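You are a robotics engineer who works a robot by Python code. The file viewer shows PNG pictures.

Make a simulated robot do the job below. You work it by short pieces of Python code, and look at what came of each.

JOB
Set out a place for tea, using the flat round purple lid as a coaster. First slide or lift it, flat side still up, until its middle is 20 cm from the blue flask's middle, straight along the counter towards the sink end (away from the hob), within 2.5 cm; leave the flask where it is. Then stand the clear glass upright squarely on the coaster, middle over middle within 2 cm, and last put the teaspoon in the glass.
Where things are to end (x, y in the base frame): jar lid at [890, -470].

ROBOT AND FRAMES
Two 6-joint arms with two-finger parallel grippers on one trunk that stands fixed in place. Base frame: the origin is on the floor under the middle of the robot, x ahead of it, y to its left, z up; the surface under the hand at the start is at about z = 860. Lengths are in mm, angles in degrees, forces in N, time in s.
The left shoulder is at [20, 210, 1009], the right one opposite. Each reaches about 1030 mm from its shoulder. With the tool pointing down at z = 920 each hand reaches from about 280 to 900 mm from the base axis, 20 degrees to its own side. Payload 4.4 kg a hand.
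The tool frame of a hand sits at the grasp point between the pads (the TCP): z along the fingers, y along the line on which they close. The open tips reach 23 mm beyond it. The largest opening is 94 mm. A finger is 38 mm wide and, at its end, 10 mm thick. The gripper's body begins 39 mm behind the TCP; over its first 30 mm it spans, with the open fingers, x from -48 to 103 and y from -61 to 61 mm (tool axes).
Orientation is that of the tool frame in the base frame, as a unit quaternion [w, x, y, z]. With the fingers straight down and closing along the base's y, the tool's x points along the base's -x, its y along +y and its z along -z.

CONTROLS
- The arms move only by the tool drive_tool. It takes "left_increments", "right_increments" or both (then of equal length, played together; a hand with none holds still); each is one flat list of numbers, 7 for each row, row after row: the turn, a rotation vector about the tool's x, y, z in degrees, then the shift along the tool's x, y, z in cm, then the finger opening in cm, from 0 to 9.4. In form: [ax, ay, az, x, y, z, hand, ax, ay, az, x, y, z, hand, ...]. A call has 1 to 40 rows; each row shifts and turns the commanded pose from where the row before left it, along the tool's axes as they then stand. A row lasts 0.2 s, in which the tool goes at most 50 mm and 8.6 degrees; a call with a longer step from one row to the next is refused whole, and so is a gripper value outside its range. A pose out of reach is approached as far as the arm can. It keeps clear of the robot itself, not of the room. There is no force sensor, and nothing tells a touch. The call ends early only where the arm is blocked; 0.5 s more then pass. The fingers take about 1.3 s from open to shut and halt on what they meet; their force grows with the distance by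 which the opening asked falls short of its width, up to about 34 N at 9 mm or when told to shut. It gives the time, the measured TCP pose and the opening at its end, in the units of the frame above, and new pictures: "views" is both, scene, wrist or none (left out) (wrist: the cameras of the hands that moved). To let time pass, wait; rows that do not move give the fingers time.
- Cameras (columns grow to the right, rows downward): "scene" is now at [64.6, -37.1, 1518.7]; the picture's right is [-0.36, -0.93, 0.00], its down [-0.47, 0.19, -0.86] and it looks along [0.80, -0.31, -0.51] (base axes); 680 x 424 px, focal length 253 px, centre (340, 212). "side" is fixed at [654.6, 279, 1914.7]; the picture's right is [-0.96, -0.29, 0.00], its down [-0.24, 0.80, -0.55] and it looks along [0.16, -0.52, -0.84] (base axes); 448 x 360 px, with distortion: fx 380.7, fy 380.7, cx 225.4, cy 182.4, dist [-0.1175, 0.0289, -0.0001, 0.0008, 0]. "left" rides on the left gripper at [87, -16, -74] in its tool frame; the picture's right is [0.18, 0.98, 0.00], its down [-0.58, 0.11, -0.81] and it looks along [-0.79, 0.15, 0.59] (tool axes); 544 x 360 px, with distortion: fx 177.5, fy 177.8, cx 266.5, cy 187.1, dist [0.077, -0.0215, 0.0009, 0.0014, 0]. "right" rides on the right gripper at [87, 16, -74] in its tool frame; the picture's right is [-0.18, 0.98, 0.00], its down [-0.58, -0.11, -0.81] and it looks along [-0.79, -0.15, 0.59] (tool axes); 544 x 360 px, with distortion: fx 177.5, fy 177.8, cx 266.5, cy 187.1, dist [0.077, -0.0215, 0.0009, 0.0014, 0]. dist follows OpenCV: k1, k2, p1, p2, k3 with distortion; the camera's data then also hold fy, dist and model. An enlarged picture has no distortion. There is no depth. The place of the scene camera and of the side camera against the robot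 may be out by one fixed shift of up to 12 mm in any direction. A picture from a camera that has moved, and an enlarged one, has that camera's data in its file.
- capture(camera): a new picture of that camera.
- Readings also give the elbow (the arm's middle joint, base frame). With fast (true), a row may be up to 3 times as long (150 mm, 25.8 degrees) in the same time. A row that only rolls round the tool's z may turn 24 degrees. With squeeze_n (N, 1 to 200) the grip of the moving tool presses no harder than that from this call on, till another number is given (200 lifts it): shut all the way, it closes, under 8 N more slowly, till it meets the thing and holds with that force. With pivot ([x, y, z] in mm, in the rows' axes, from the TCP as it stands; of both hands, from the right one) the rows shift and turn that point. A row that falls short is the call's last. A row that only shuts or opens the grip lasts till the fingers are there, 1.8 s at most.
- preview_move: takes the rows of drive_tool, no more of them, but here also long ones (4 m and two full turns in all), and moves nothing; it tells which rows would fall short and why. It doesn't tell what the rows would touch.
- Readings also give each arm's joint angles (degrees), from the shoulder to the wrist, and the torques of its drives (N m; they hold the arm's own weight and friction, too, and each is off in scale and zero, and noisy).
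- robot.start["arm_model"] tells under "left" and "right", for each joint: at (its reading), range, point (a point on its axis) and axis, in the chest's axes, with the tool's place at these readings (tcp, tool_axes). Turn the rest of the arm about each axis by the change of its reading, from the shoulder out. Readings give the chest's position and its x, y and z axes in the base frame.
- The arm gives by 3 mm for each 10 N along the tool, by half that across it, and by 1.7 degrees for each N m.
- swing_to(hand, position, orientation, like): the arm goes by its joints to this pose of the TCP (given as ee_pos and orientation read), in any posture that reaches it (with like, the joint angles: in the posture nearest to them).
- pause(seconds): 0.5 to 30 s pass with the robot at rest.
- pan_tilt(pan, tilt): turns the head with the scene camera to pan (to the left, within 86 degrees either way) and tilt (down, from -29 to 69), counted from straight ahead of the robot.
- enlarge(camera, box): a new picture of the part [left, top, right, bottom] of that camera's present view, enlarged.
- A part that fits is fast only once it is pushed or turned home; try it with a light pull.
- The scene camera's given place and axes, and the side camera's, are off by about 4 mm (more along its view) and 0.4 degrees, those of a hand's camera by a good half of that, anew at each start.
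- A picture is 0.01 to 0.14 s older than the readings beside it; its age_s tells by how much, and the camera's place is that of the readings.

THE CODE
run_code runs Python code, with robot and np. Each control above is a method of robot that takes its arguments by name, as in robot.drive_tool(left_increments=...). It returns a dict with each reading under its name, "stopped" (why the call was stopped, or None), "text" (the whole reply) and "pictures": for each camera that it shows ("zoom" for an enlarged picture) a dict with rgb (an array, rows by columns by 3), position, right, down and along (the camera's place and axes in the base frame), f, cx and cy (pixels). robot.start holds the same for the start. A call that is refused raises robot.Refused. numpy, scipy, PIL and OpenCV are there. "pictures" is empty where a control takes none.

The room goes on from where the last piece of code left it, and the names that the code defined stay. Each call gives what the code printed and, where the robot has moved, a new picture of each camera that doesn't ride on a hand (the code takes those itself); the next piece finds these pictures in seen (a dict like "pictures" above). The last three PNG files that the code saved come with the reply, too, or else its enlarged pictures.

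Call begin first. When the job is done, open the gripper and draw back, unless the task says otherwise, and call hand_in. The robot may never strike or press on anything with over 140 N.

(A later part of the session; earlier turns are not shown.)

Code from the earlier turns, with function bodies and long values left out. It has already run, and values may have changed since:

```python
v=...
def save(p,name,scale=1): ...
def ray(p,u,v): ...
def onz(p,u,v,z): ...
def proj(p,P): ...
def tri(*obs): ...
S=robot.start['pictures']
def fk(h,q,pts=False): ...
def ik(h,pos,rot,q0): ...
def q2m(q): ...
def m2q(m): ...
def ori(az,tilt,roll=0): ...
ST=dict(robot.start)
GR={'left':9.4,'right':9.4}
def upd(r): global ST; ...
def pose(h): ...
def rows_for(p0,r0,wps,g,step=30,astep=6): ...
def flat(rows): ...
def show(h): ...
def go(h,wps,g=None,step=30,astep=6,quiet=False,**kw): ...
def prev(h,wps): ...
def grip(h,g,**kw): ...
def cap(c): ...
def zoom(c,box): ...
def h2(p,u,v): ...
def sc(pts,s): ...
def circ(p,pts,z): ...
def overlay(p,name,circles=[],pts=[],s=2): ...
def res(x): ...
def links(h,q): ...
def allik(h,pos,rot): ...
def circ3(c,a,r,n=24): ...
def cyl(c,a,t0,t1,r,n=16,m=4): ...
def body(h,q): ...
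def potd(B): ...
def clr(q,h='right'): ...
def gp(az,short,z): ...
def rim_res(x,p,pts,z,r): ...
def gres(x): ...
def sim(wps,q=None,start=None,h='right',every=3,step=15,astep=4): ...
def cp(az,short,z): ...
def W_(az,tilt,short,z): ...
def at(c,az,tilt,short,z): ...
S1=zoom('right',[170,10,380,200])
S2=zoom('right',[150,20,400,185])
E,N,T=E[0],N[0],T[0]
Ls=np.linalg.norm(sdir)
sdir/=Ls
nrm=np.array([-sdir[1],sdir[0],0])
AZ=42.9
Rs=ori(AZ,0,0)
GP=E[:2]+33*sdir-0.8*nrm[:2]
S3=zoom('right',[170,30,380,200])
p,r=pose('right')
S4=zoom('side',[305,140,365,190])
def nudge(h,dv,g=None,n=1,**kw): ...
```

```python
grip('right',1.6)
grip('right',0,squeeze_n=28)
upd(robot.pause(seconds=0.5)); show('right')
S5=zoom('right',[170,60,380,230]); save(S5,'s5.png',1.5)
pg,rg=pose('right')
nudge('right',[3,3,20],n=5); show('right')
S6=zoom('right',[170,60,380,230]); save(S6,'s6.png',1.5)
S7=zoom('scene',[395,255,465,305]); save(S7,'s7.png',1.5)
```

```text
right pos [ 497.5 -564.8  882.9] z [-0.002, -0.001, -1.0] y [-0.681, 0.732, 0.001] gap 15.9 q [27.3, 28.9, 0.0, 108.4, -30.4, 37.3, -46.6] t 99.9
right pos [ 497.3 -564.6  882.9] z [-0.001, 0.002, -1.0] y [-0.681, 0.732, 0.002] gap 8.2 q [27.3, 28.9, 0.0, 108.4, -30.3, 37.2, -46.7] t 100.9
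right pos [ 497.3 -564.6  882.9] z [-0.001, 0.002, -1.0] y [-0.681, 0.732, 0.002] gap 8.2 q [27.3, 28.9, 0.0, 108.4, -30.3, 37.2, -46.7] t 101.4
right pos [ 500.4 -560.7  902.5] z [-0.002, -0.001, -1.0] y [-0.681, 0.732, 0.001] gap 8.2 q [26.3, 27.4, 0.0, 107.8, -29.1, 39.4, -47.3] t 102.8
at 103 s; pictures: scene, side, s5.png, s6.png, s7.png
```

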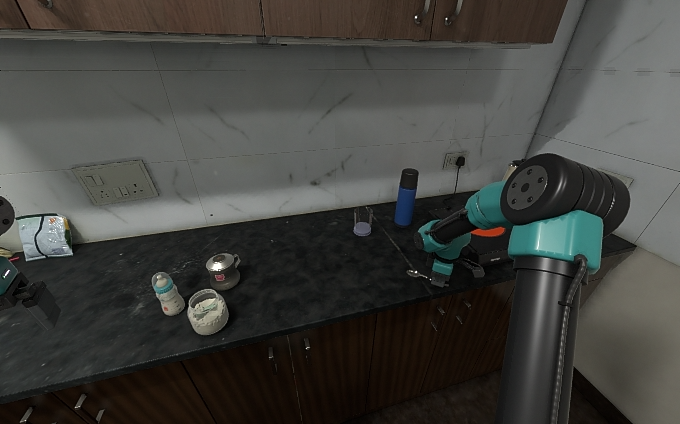

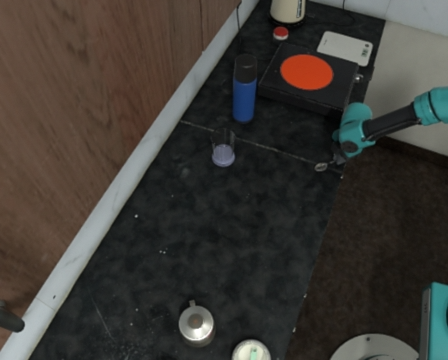

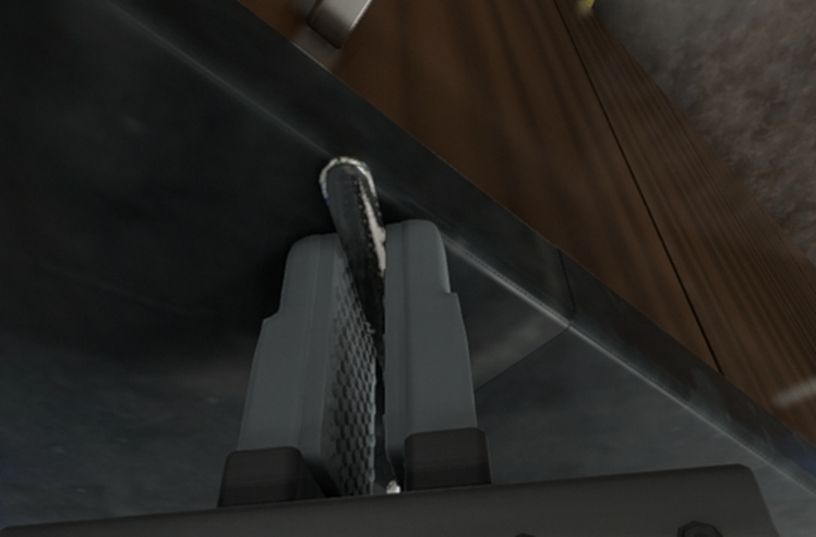

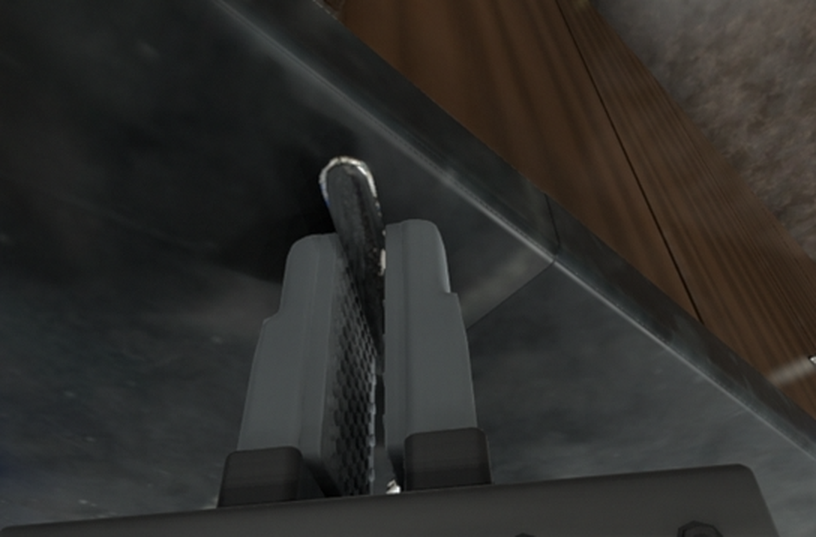

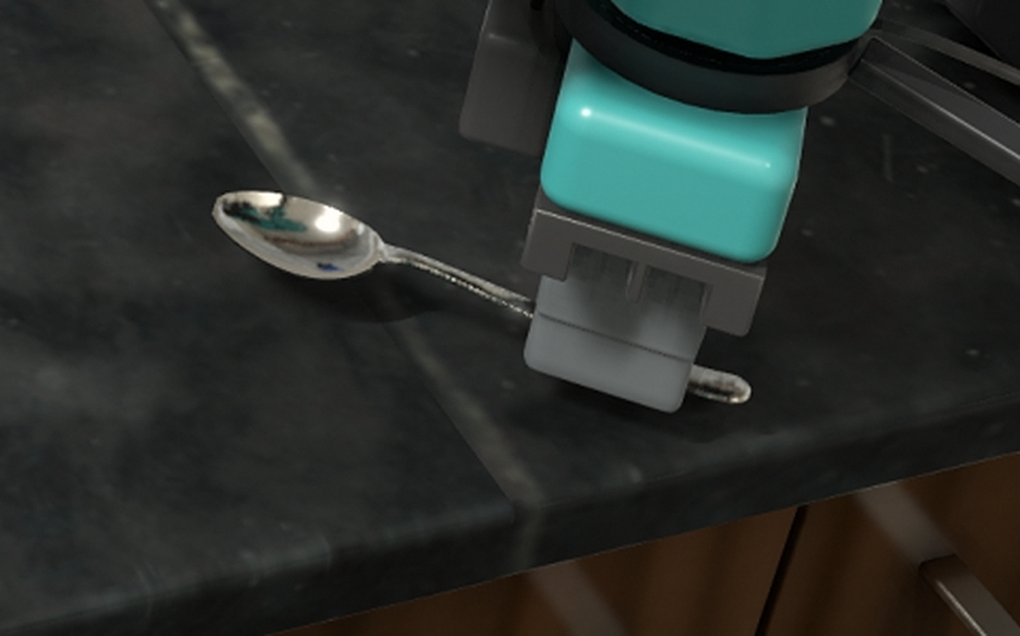

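```python
go('right',[((530,-530,980),Rs),((660,-380,1070),ori(42,10,0))],step=20,astep=4)
Pt=np.array([790,-370,1090.]);Rt=ori(18,70,180)
qt,e=ik('right',Pt,Rt,[12,35,0,95,-62,-25,-150]);print(qt,e)
q0=np.array(ST['right_joint angles'])
TIP=np.array([-105,0,14.])
for t in np.linspace(0,1,7):
    p,r=fk('right',q0+(qt-q0)*t); print(p,p+r@TIP)
# follow the joint-space path slowly in rows
wps=[fk('right',q0+(qt-q0)*t) for t in np.linspace(0,1,30)[1:]]
prev('right',wps)
```

```text
right pos [ 659.8 -379.4 1069. ] z [0.127, 0.113, -0.985] y [-0.675, 0.738, -0.002] gap 8.2 q [2.7, 28.8, 0.0, 86.5, -15.4, 57.5, -39.0] t 106.5
  err [-0.2  0.6 -1. ] 0.52
[   9.9   32.3    0.    98.4  -52.3  -22.8 -159.7] 3.464907593244785e-13
[ 660.4 -378.7 1069.8] [ 738.4 -307.1 1074. ]
[ 693.7 -395.8 1061.2] [ 739.2 -300.3 1066.6]
[ 724.5 -406.5 1059.3] [ 732.1 -301.3 1049.7]
[ 751.2 -409.3 1062.8] [ 725.9 -313.  1026.4]
[ 772.1 -403.6 1070.1] [ 728.2 -334.1 1003.3]
[ 785.5 -390.  1079.6] [ 742.9 -358.2  987.9]
[ 790. -370. 1090.] [ 768.4 -377.   986.5]
every row is in reach
at 106 s; pictures: scene, side
```

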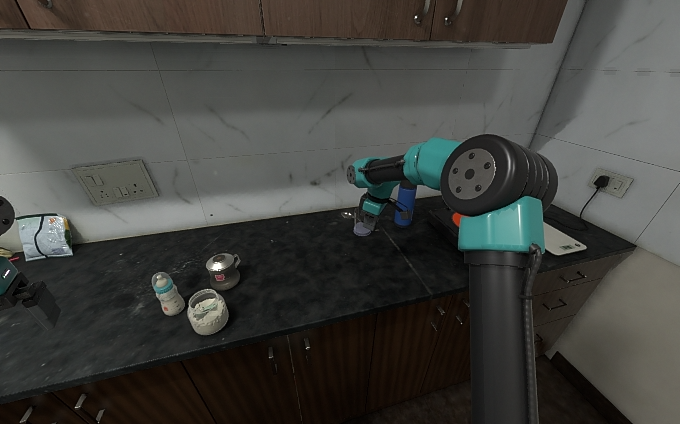

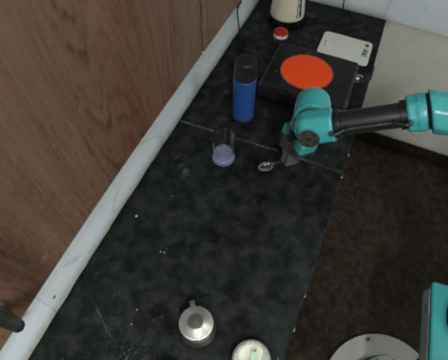

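```python
r=upd(robot.swing_to(hand='right',position=Pt.tolist(),orientation=m2q(Rt),like=qt.tolist())); print(r['stopped']); show('right')
S8=zoom('right',[170,60,380,230]); save(S8,'s8.png',1.5)
p,r=pose('right')
u,v=proj(S['side'],p+r@np.array([-45,0,15]))[0]
S9=zoom('side',[u-35,v-35,u+35,v+35]); overlay(S9,'s9.png',pts=[p+r@TIP+[7,-7,0],p+r@np.array([34,0,19])+[7,-7,0]])
u,v=proj(S['scene'],p+r@np.array([-45,0,15]))[0]
S10=zoom('scene',[u-45,v-32,u+45,v+32]); overlay(S10,'s10.png',pts=[p+r@TIP],s=1.5)
```

```text
Traceback (most recent call last):
  File "code44", line 1, in <module>
    r=upd(robot.swing_to(hand='right',position=Pt.tolist(),orientation=m2q(Rt),like=qt.tolist())); print(r['stopped']); show('right')
          ~~~~~~~~~~~~~~^^^^^^^^^^^^^^^^^^^^^^^^^^^^^^^^^^^^^^^^^^^^^^^^^^^^^^^^^^^^^^^^^^^^^^^^
Refused: it found no way there; nothing moved
at 106 s; pictures: scene, side
```

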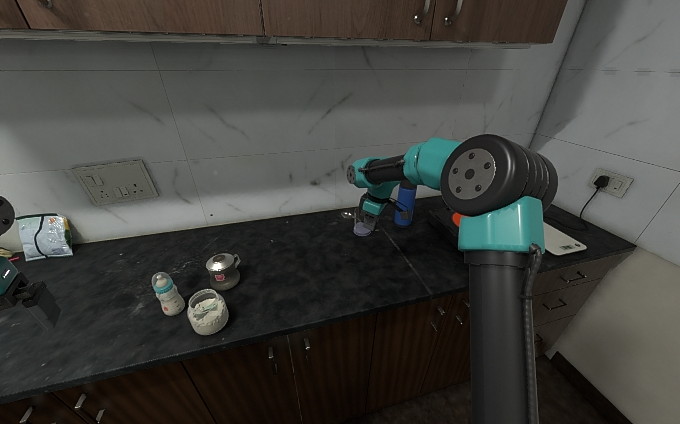

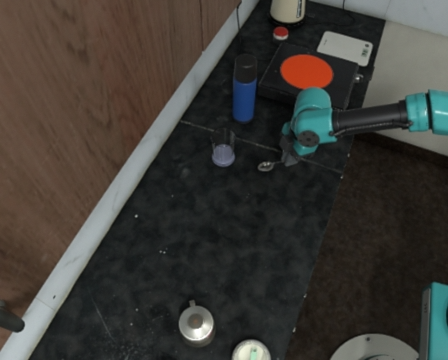

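```python
Pt=np.array([790,-370,1110.]);Rt=ori(10,70,180)
qt,e=ik('right',Pt,Rt,[12,35,0,95,130,25,20]);print(qt,e)
q0=np.array(ST['right_joint angles'])
for t in np.linspace(0,1,7):
    p,r=fk('right',q0+(qt-q0)*t); print(p,p+r@TIP,(r@np.array([0,0,1])).round(2).tolist())
wps=[fk('right',q0+(qt-q0)*t) for t in np.linspace(0,1,30)[1:]]
GC=np.array([888.5,-471.])
wpH=[at(GC,8,70,-10,1100),at(GC,8,70,-1,992)]
prev('right',wps+wpH)
q=sim(wpH,q=qt,start=(Pt,Rt)); print(links('right',q))
B=body('right',q); print('flask clr',(np.linalg.norm(B[:,:2]-[870,-666],axis=1)-37).min())
```

```text
[10.4 32.   0.  78.9 81.2 11.8 72.8] 7.173899420931391e-12
[ 660.4 -378.7 1069.8] [ 738.4 -307.1 1074. ] [0.13, 0.11, -0.99]
[ 679.5 -351.9 1063.3] [ 780.5 -329.3 1085.8] [0.27, 0.32, -0.91]
[ 703.4 -333.6 1067.5] [ 802.3 -367.4 1084.9] [0.43, 0.45, -0.78]
[ 729.4 -326.7 1078.4] [ 802.5 -402.5 1067.3] [0.6, 0.49, -0.63]
[ 754.2 -331.9 1091.6] [ 788.5 -417.5 1039.4] [0.75, 0.44, -0.49]
[ 775.1 -347.6 1103.1] [ 772.8 -405.7 1014.6] [0.86, 0.32, -0.39]
[ 790. -370. 1110.] [ 767.6 -374.  1006.5] [0.93, 0.16, -0.34]
every row is in reach
[ 898.4 -469.6 1100. ] q [ 12.4  48.    0.   48.3  37.8  19.6 117.7] minclr [394 211] maxstep 5.8 err 0.00
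[ 889.5 -470.9  992. ] q [17.4 52.3  0.  52.2 65.  18.2 88.1] minclr [454 103] maxstep 3.8 err 0.00
{'elbow': array([ 397. , -407.6, 1206.6]), 'fa': array([ 516.3, -446.1, 1203.2]), 'fe': array([ 749.1, -493.1, 1118.9]), 'wrist': array([ 724.8, -494. , 1052.5]), 'a6': array([0.3, 0. , 0.9])}
flask clr 88.58729665332675
at 106 s; pictures: scene, side
```

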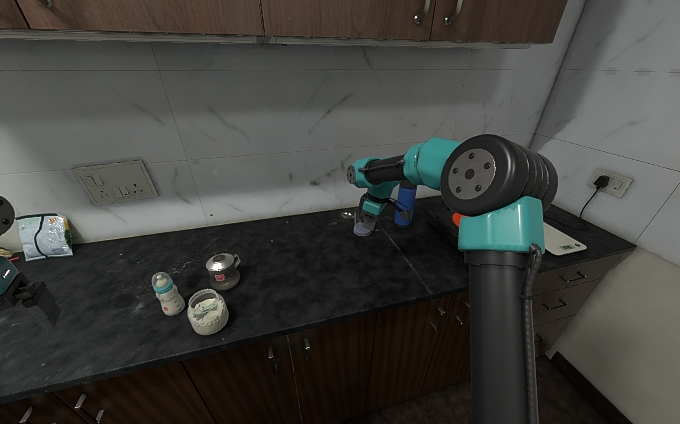

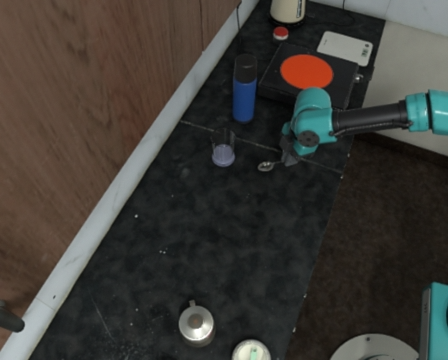

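```python
Pt=np.array([800,-390,1110.]);Rt=ori(14,70,180)
qt,e=ik('right',Pt,Rt,qt);print(qt,e)
wps=[fk('right',q0+(qt-q0)*t) for t in np.linspace(0,1,36)[1:]]
go('right',wps,step=40,astep=8)
S8=zoom('right',[170,60,380,230]); save(S8,'s8.png',1.5)
p,r=pose('right')
u,v=proj(S['side'],p+r@np.array([-45,0,15]))[0]
S9=zoom('side',[u-35,v-35,u+35,v+35]); overlay(S9,'s9.png',pts=[p+r@TIP+[7,-7,0],p+r@np.array([34,0,19])+[7,-7,0]])
u,v=proj(S['scene'],p+r@np.array([-45,0,15]))[0]
S10=zoom('scene',[u-45,v-32,u+45,v+32]); overlay(S10,'s10.png',pts=[p+r@TIP],s=1.5)
```

```text
[11.6 33.5  0.  74.7 69.2 17.2 83.2] 2.832036209424022e-13
right pos [ 800.7 -390.1 1108.9] z [0.914, 0.223, -0.34] y [0.234, -0.972, -0.008] gap 8.2 q [11.5, 33.6, 0.0, 74.7, 69.4, 16.9, 83.6] t 113.8
  err [ 0.7 -0.1 -1.1] 0.68
at 114 s; pictures: scene, side, s8.png, s9.png, s10.png
```

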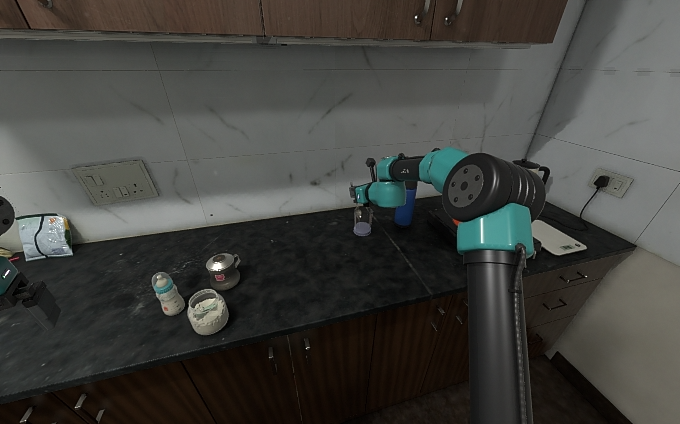

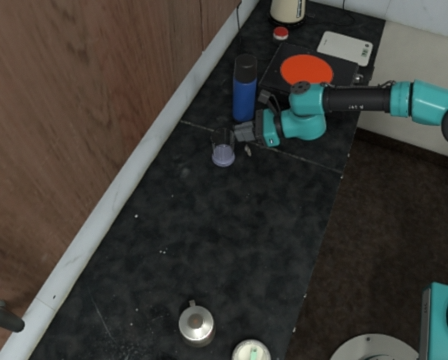

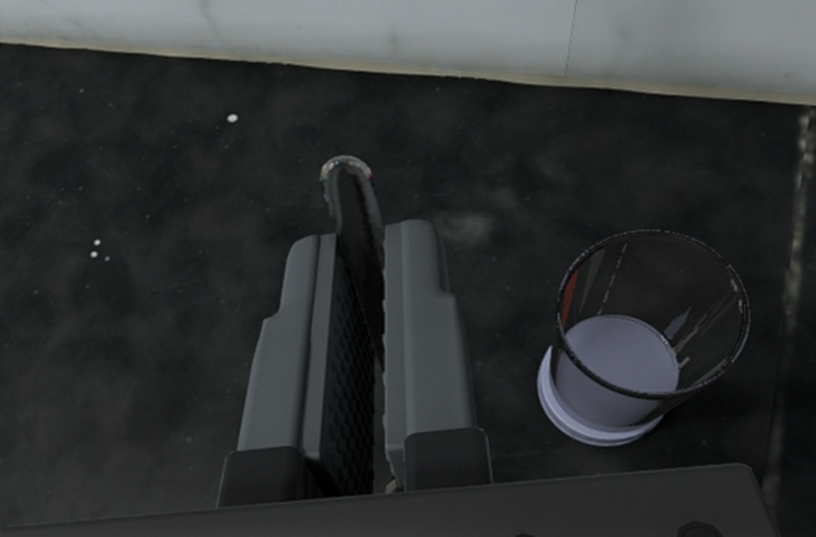

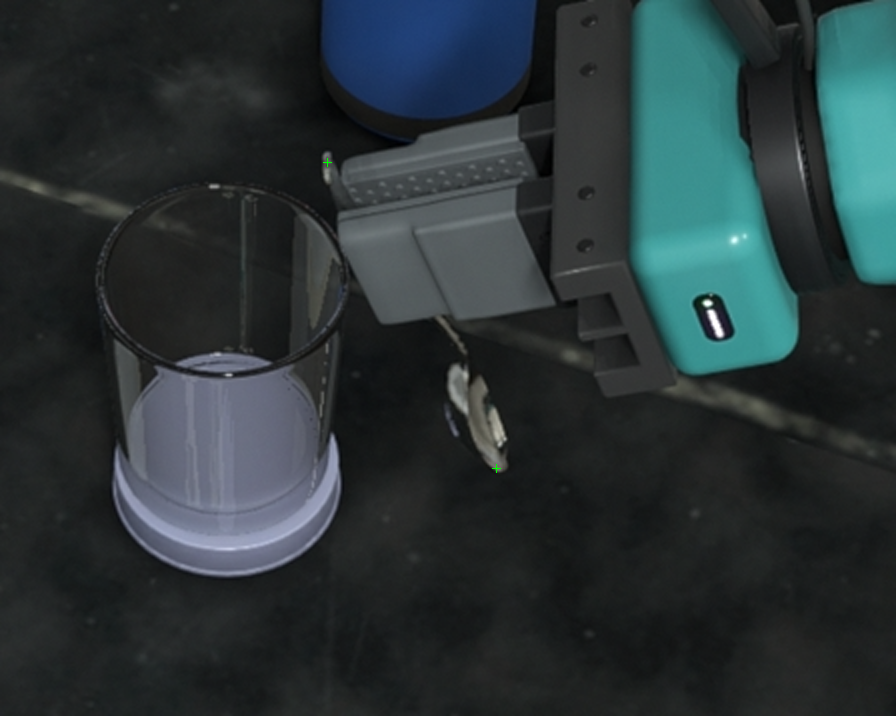

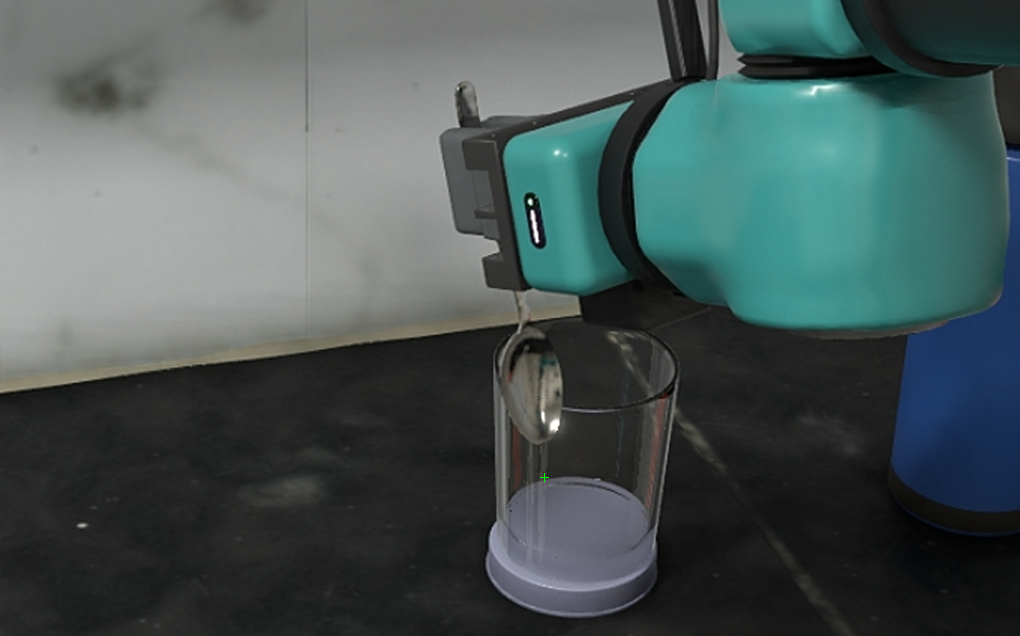

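```python
go('right',[at(GC,10,70,-12,1100)],step=15,astep=2)
p,r=pose('right'); print('tip',p+r@TIP)
S11=cap('right'); overlay(S11,'s11.png',[(*GC,964,40)],[p+r@TIP])
go('right',[at(GC,10,70,-9,1050),at(GC,10,70,-3,1010)],step=8,astep=2)
p,r=pose('right'); print('tip',p+r@TIP)
S9=zoom('side',[192,108,262,178]); save(S9,'s9.png',2)
S10=zoom('scene',[330,190,400,242]); save(S10,'s10.png',1.5)
```

```text
right pos [ 899.9 -469.8 1101.2] z [0.925, 0.166, -0.341] y [0.178, -0.984, 0.003] gap 8.2 q [12.9, 48.8, 0.0, 46.0, 39.2, 23.0, 115.6] t 116.1
  err [-0.4 -0.9  1.2] 0.3
tip [ 877.6 -474.1  997.7]
right pos [ 890.8 -470.8 1010.3] z [0.927, 0.158, -0.341] y [0.17, -0.986, 0.005] gap 8.2 q [16.8, 51.8, 0.0, 50.8, 60.0, 20.3, 92.7] t 119.0
  err [-0.7 -0.3  0.3] 0.35
tip [ 868.5 -475.1  906.8]
at 119 s; pictures: scene, side, s11.png, s9.png, s10.png
```

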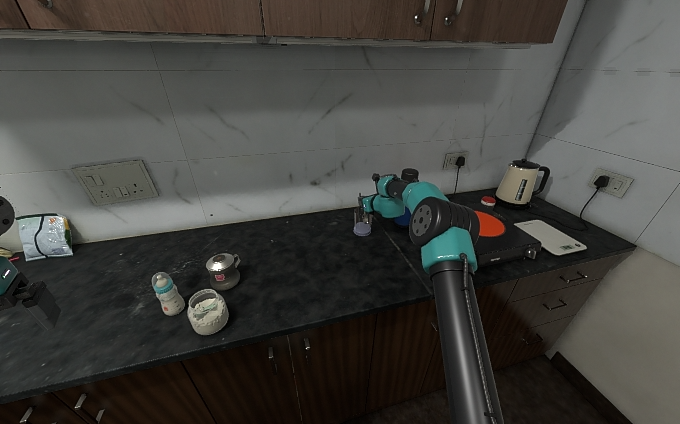

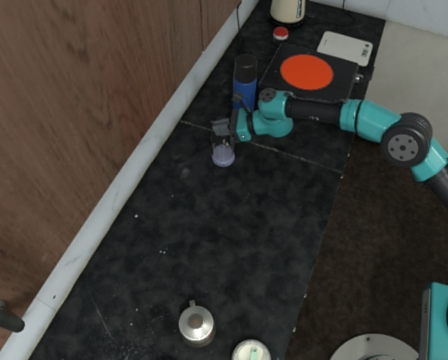

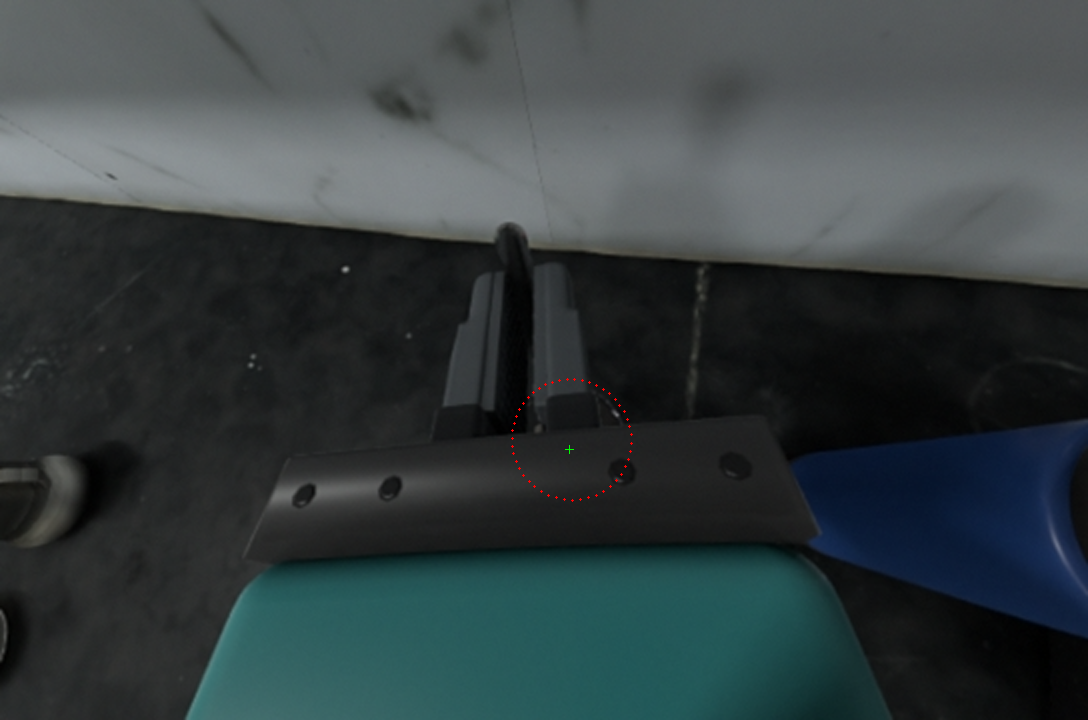

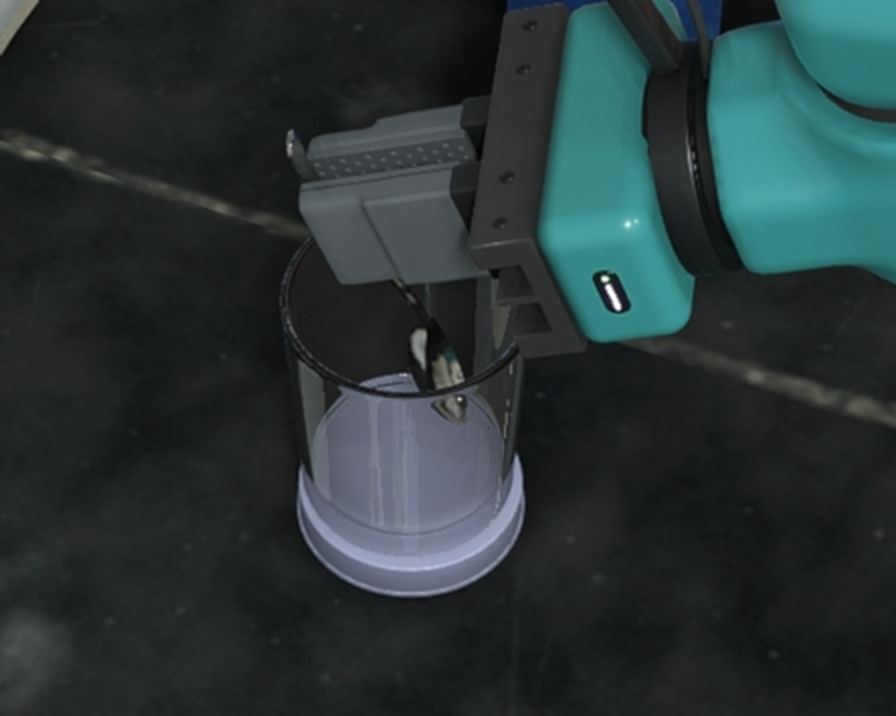

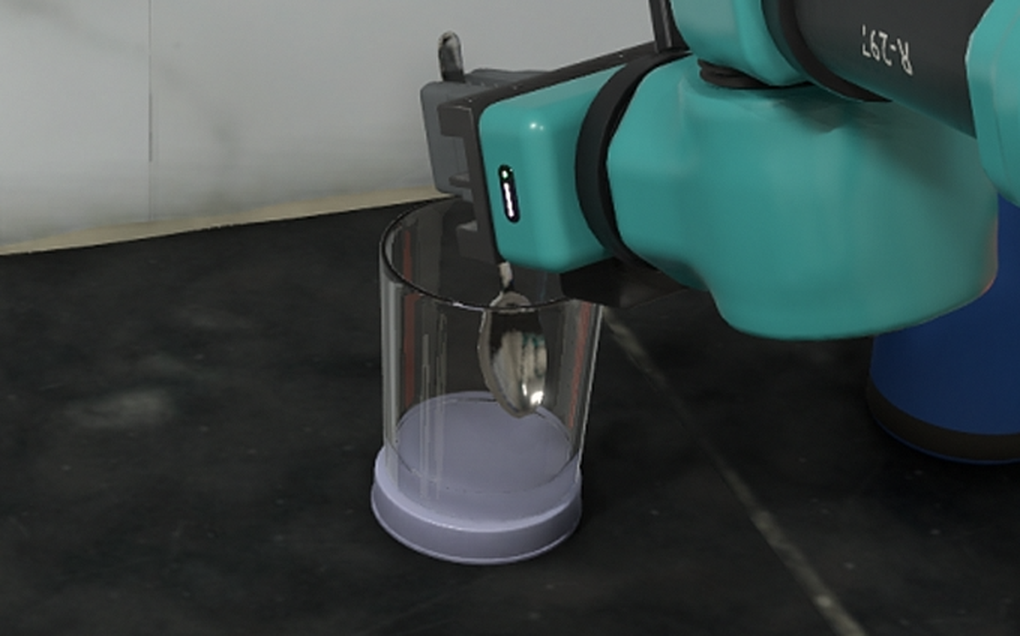

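```python
go('right',[at(GC,10,70,-0.5,992)],step=3,astep=2)
p,r=pose('right'); print('tip',p+r@TIP, ST['right_joint torques'])
S9=zoom('side',[192,108,262,178]); save(S9,'s9.png',2)
S10=zoom('scene',[330,190,400,242]); save(S10,'s10.png',1.5)
```

```text
right pos [ 889.2 -470.6  991.6] z [0.925, 0.16, -0.345] y [0.17, -0.985, -0.0] gap 8.2 q [17.5, 52.6, 0.0, 51.2, 62.4, 20.4, 90.1] t 120.9
  err [ 0.2  0.3 -0.4] 0.28
tip [ 866.4 -474.5  888.2] [-14.11, -26.95, -0.65, -9.29, 0.24, 0.0, 0.04]
at 121 s; pictures: scene, side, s9.png, s10.png
```

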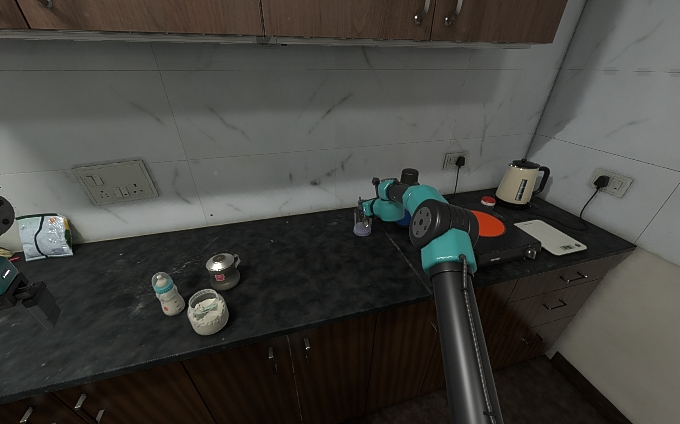

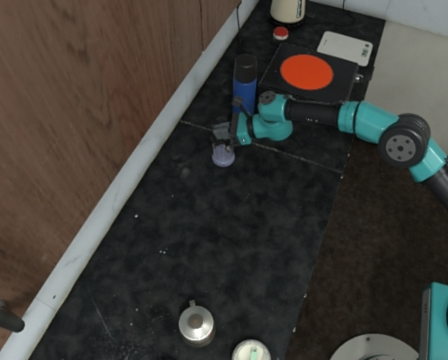

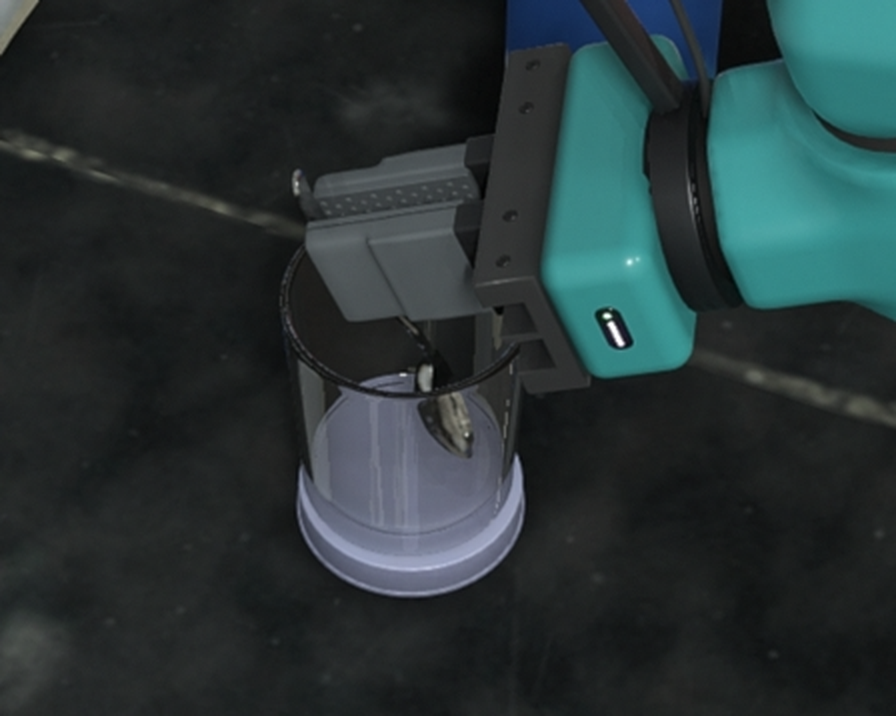

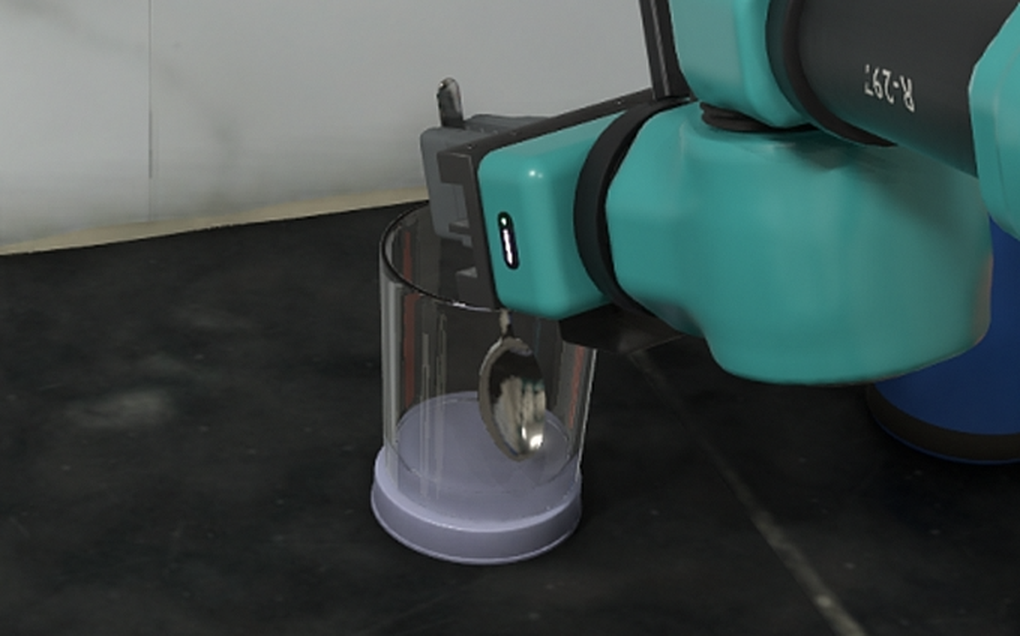

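```python
for i in range(2):
    nudge('right',[0,0,-1.6]); p,r=pose('right'); print(p,p+r@TIP,ST['right_joint torques'])
grip('right',1.5); grip('right',2.4)
upd(robot.pause(seconds=1.0))
S9=zoom('side',[192,108,262,178]); save(S9,'s9.png',2)
S8=zoom('right',[170,60,380,230]); save(S8,'s8.png',1.5)
```

```text
[ 890.  -470.2  990.7] [ 867.  -474.4  887.4] [-14.63, -26.56, -1.07, -8.9, 0.31, -0.04, 0.05]
[ 889.7 -470.6  988.8] [ 866.7 -474.8  885.5] [-14.88, -26.43, -0.87, -8.73, 0.4, 0.0, 0.03]
right pos [ 889.7 -470.6  988.8] z [0.923, 0.162, -0.348] y [0.173, -0.985, 0.002] gap 15.2 q [17.6, 52.8, 0.0, 51.2, 62.9, 20.4, 89.4] t 122.6
right pos [ 889.6 -470.6  988.8] z [0.923, 0.162, -0.348] y [0.173, -0.985, 0.002] gap 24.1 q [17.6, 52.8, 0.0, 51.2, 62.9, 20.4, 89.4] t 123.4
at 124 s; pictures: scene, side, s9.png, s8.png
```

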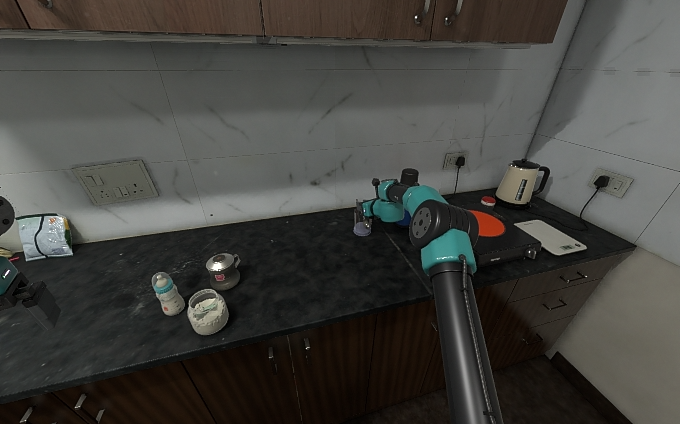

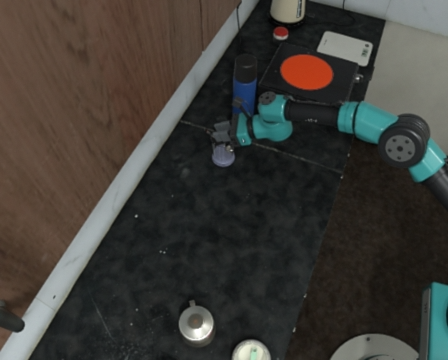

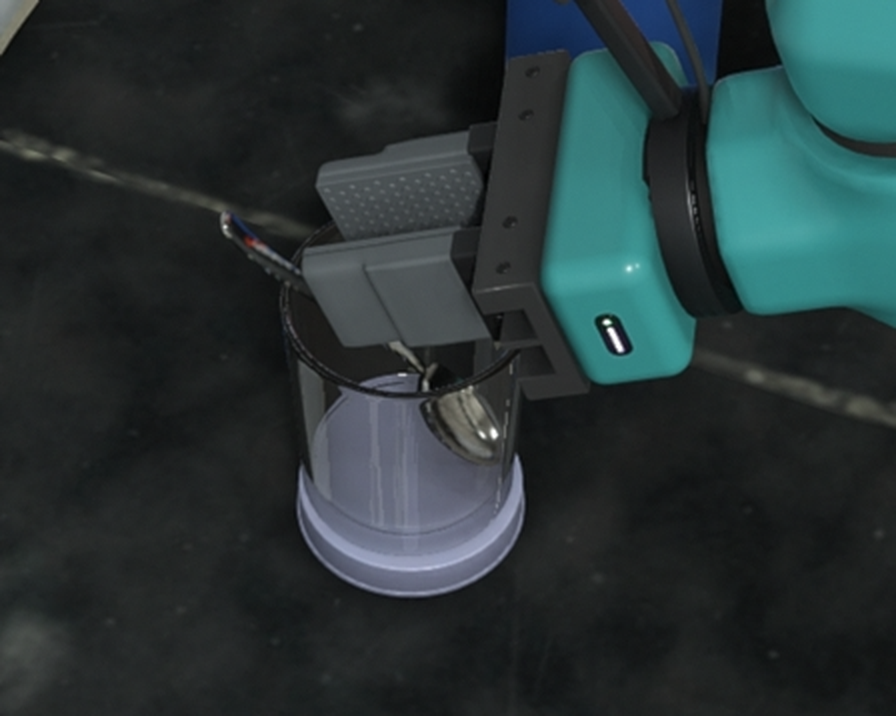

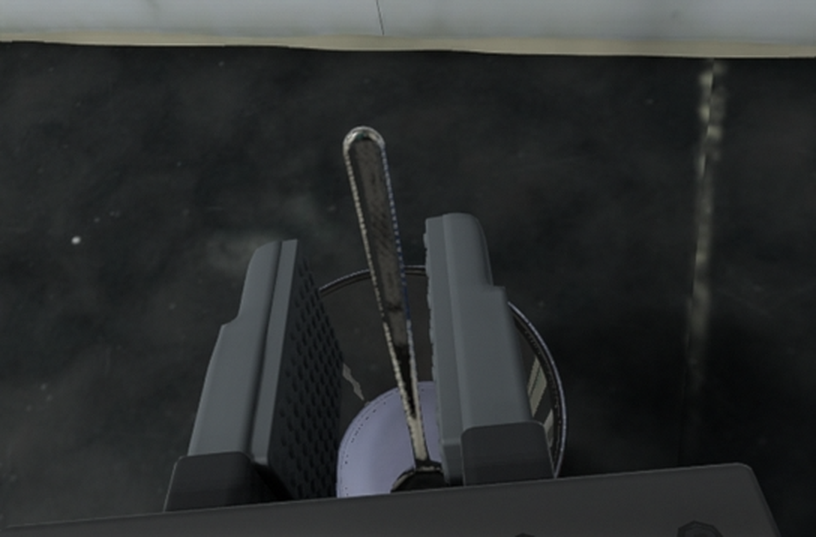

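```python
wpI=[at(GC,10,70,12,1015),at(GC,11,70,55,1075)]
sim(wpI); go('right',wpI,step=8,astep=2)
w=[((760,-440,1130),ori(16,66,180))]; sim(w)
go('right',w,g=9.4,step=15,astep=2)
upd(robot.pause(seconds=2.0))
V1=zoom('right',[200,50,420,200]); save(V1,'v1.png',2)
V2=zoom('side',[195,120,251,176]); save(V2,'v2.png',2)
V3=zoom('scene',[320,160,440,245]); save(V3,'v3.png',1.5)
```

```text
[ 876.7 -473.1 1015. ] q [17.5 49.5  0.  54.3 63.2 20.5 89.2] minclr [458 113] maxstep 1.7 err 0.00
[ 834.5 -481.5 1075. ] q [17.6 41.   0.  62.  61.3 21.9 91. ] minclr [463 138] maxstep 1.8 err 0.00
right pos [ 834.2 -482.4 1075.5] z [0.923, 0.183, -0.339] y [0.194, -0.981, -0.002] gap 24.1 q [17.7, 41.1, 0.0, 61.6, 61.3, 22.4, 91.0] t 127.6
  err [-0.3 -0.9  0.5] 0.31
[ 760. -440. 1130.] q [14.3 28.8  0.  76.7 53.6 22.7 96.8] minclr [473 195] maxstep 2.7 err 0.00
right pos [ 761.7 -439.3 1130.8] z [0.88, 0.249, -0.405] y [0.272, -0.962, -0.0] gap 93.9 q [14.2, 28.8, 0.0, 76.7, 53.6, 22.5, 96.9] t 129.5
  err [1.7 0.7 0.8] 0.23
at 131 s; pictures: scene, side, v1.png, v2.png, v3.png
```

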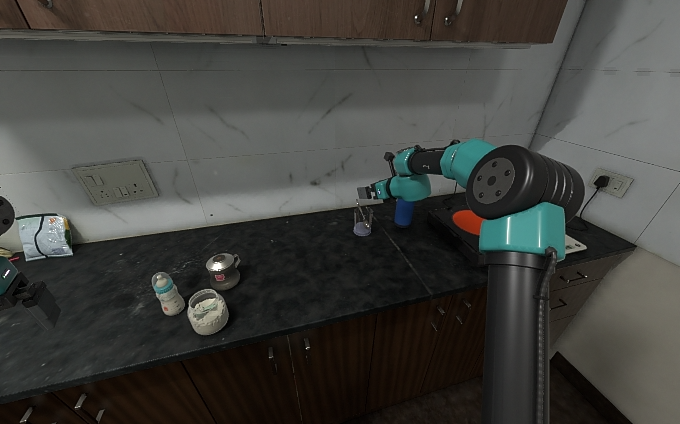

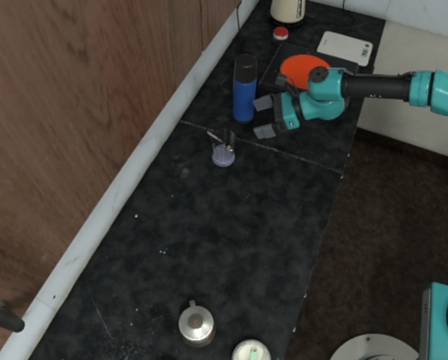

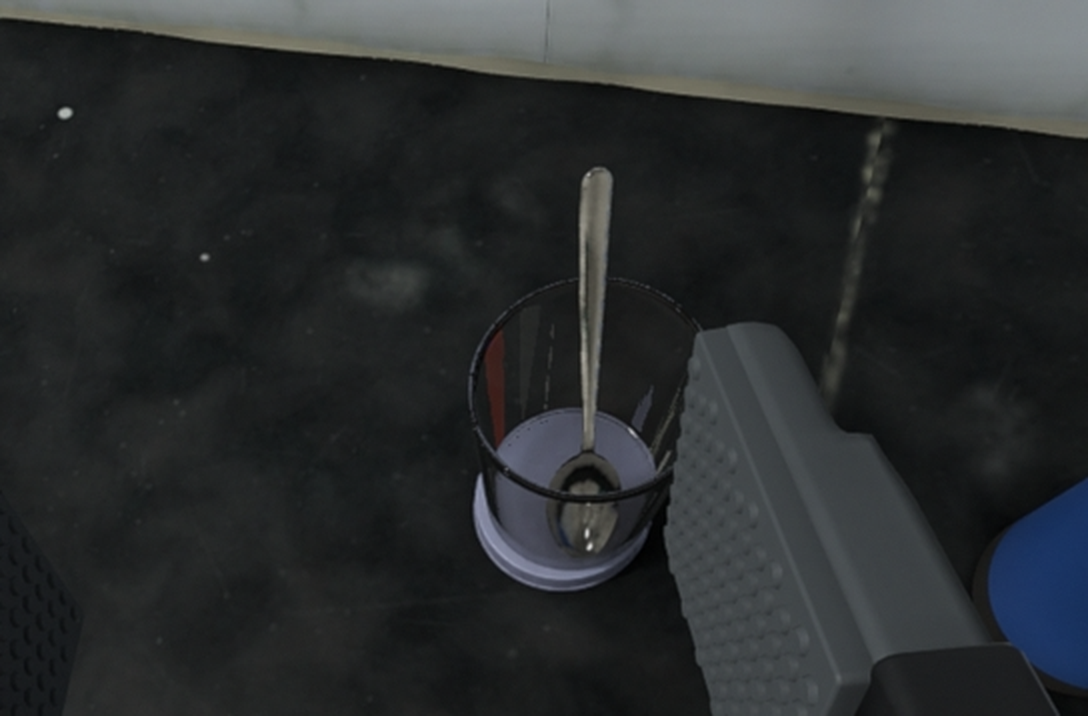

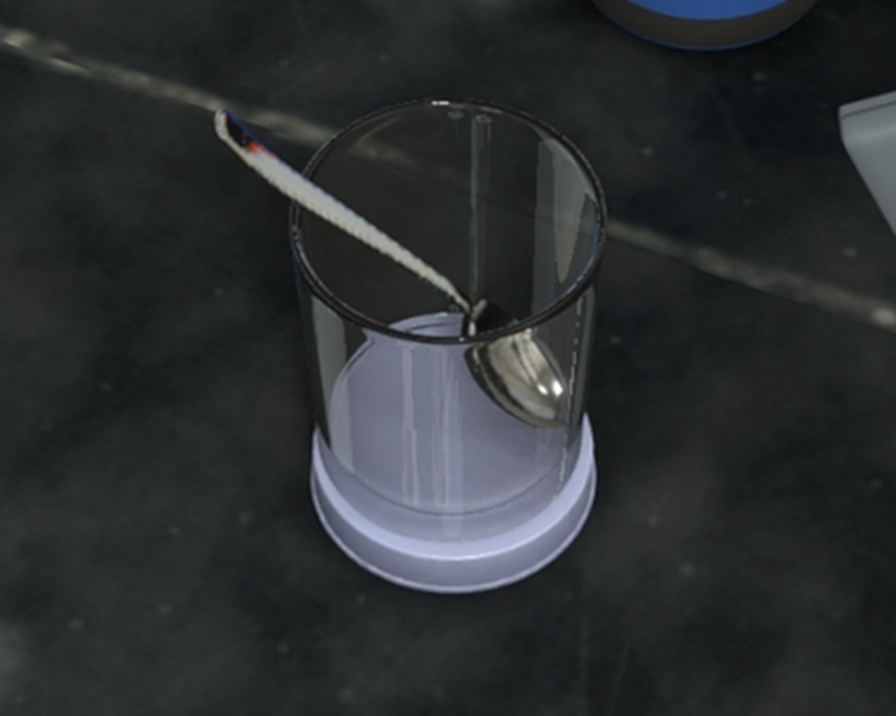

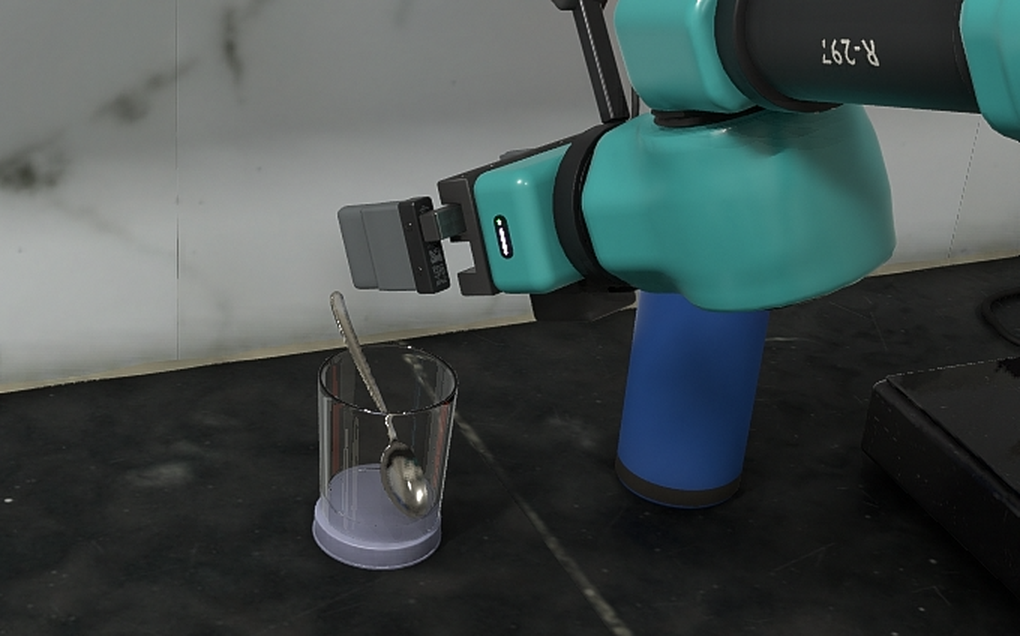

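```python
w=[((700,-300,1170),ori(30,60,180))]; sim(w); go('right',w,step=25,astep=3)
upd(robot.pause(seconds=2.0))
lidb=circ(V2,sc([(311,485),(335,545),(390,583),(450,593),(520,578),(575,535),(597,480)],2),860)
flb=circ(V2,sc([(597,2),(630,30),(700,50),(770,36),(815,2)],2),860)
glb=circ(V2,sc([(322,468),(360,515),(410,537),(455,541),(510,530),(560,495)],2),874)
print('lid',lidb,'flask',flb,'glass foot',glb,'lid-flask',lidb[:2]-flb[:2],np.linalg.norm(lidb[:2]-flb[:2]),'glass-lid',np.linalg.norm(glb[:2]-lidb[:2]))
sd=cap('side'); scn=cap('scene')
save(np.hstack([S['side']['rgb'],sd['rgb']]),'cmp1.png',1.5)
save(np.vstack([S['scene']['rgb'][140:350],scn['rgb'][140:350]]),'cmp2.png',2)
V4=zoom('side',[195,120,251,176]); save(V4,'v4.png',1.5)
```

```text
[ 700. -300. 1170.] q [  1.7  20.6   0.   89.7  38.7  24.3 109.6] minclr [401 250] maxstep 1.5 err 0.00
right pos [ 698.4 -300.4 1168.5] z [0.749, 0.434, -0.502] y [0.5, -0.866, -0.002] gap 93.9 q [1.7, 20.4, 0.0, 89.9, 38.5, 24.5, 109.8] t 133.3
  err [-1.6 -0.4 -1.5] 0.14
lid [ 892.3 -477.    38.8    0.4] flask [ 877.7 -680.3   36.4    0.3] glass foot [ 894.2 -480.7   36.2    0.1] lid-flask [ 14.5 203.3] 203.85199378463471 glass-lid 4.192825609333893
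at 135 s; pictures: scene, side, cmp1.png, cmp2.png, v4.png
```

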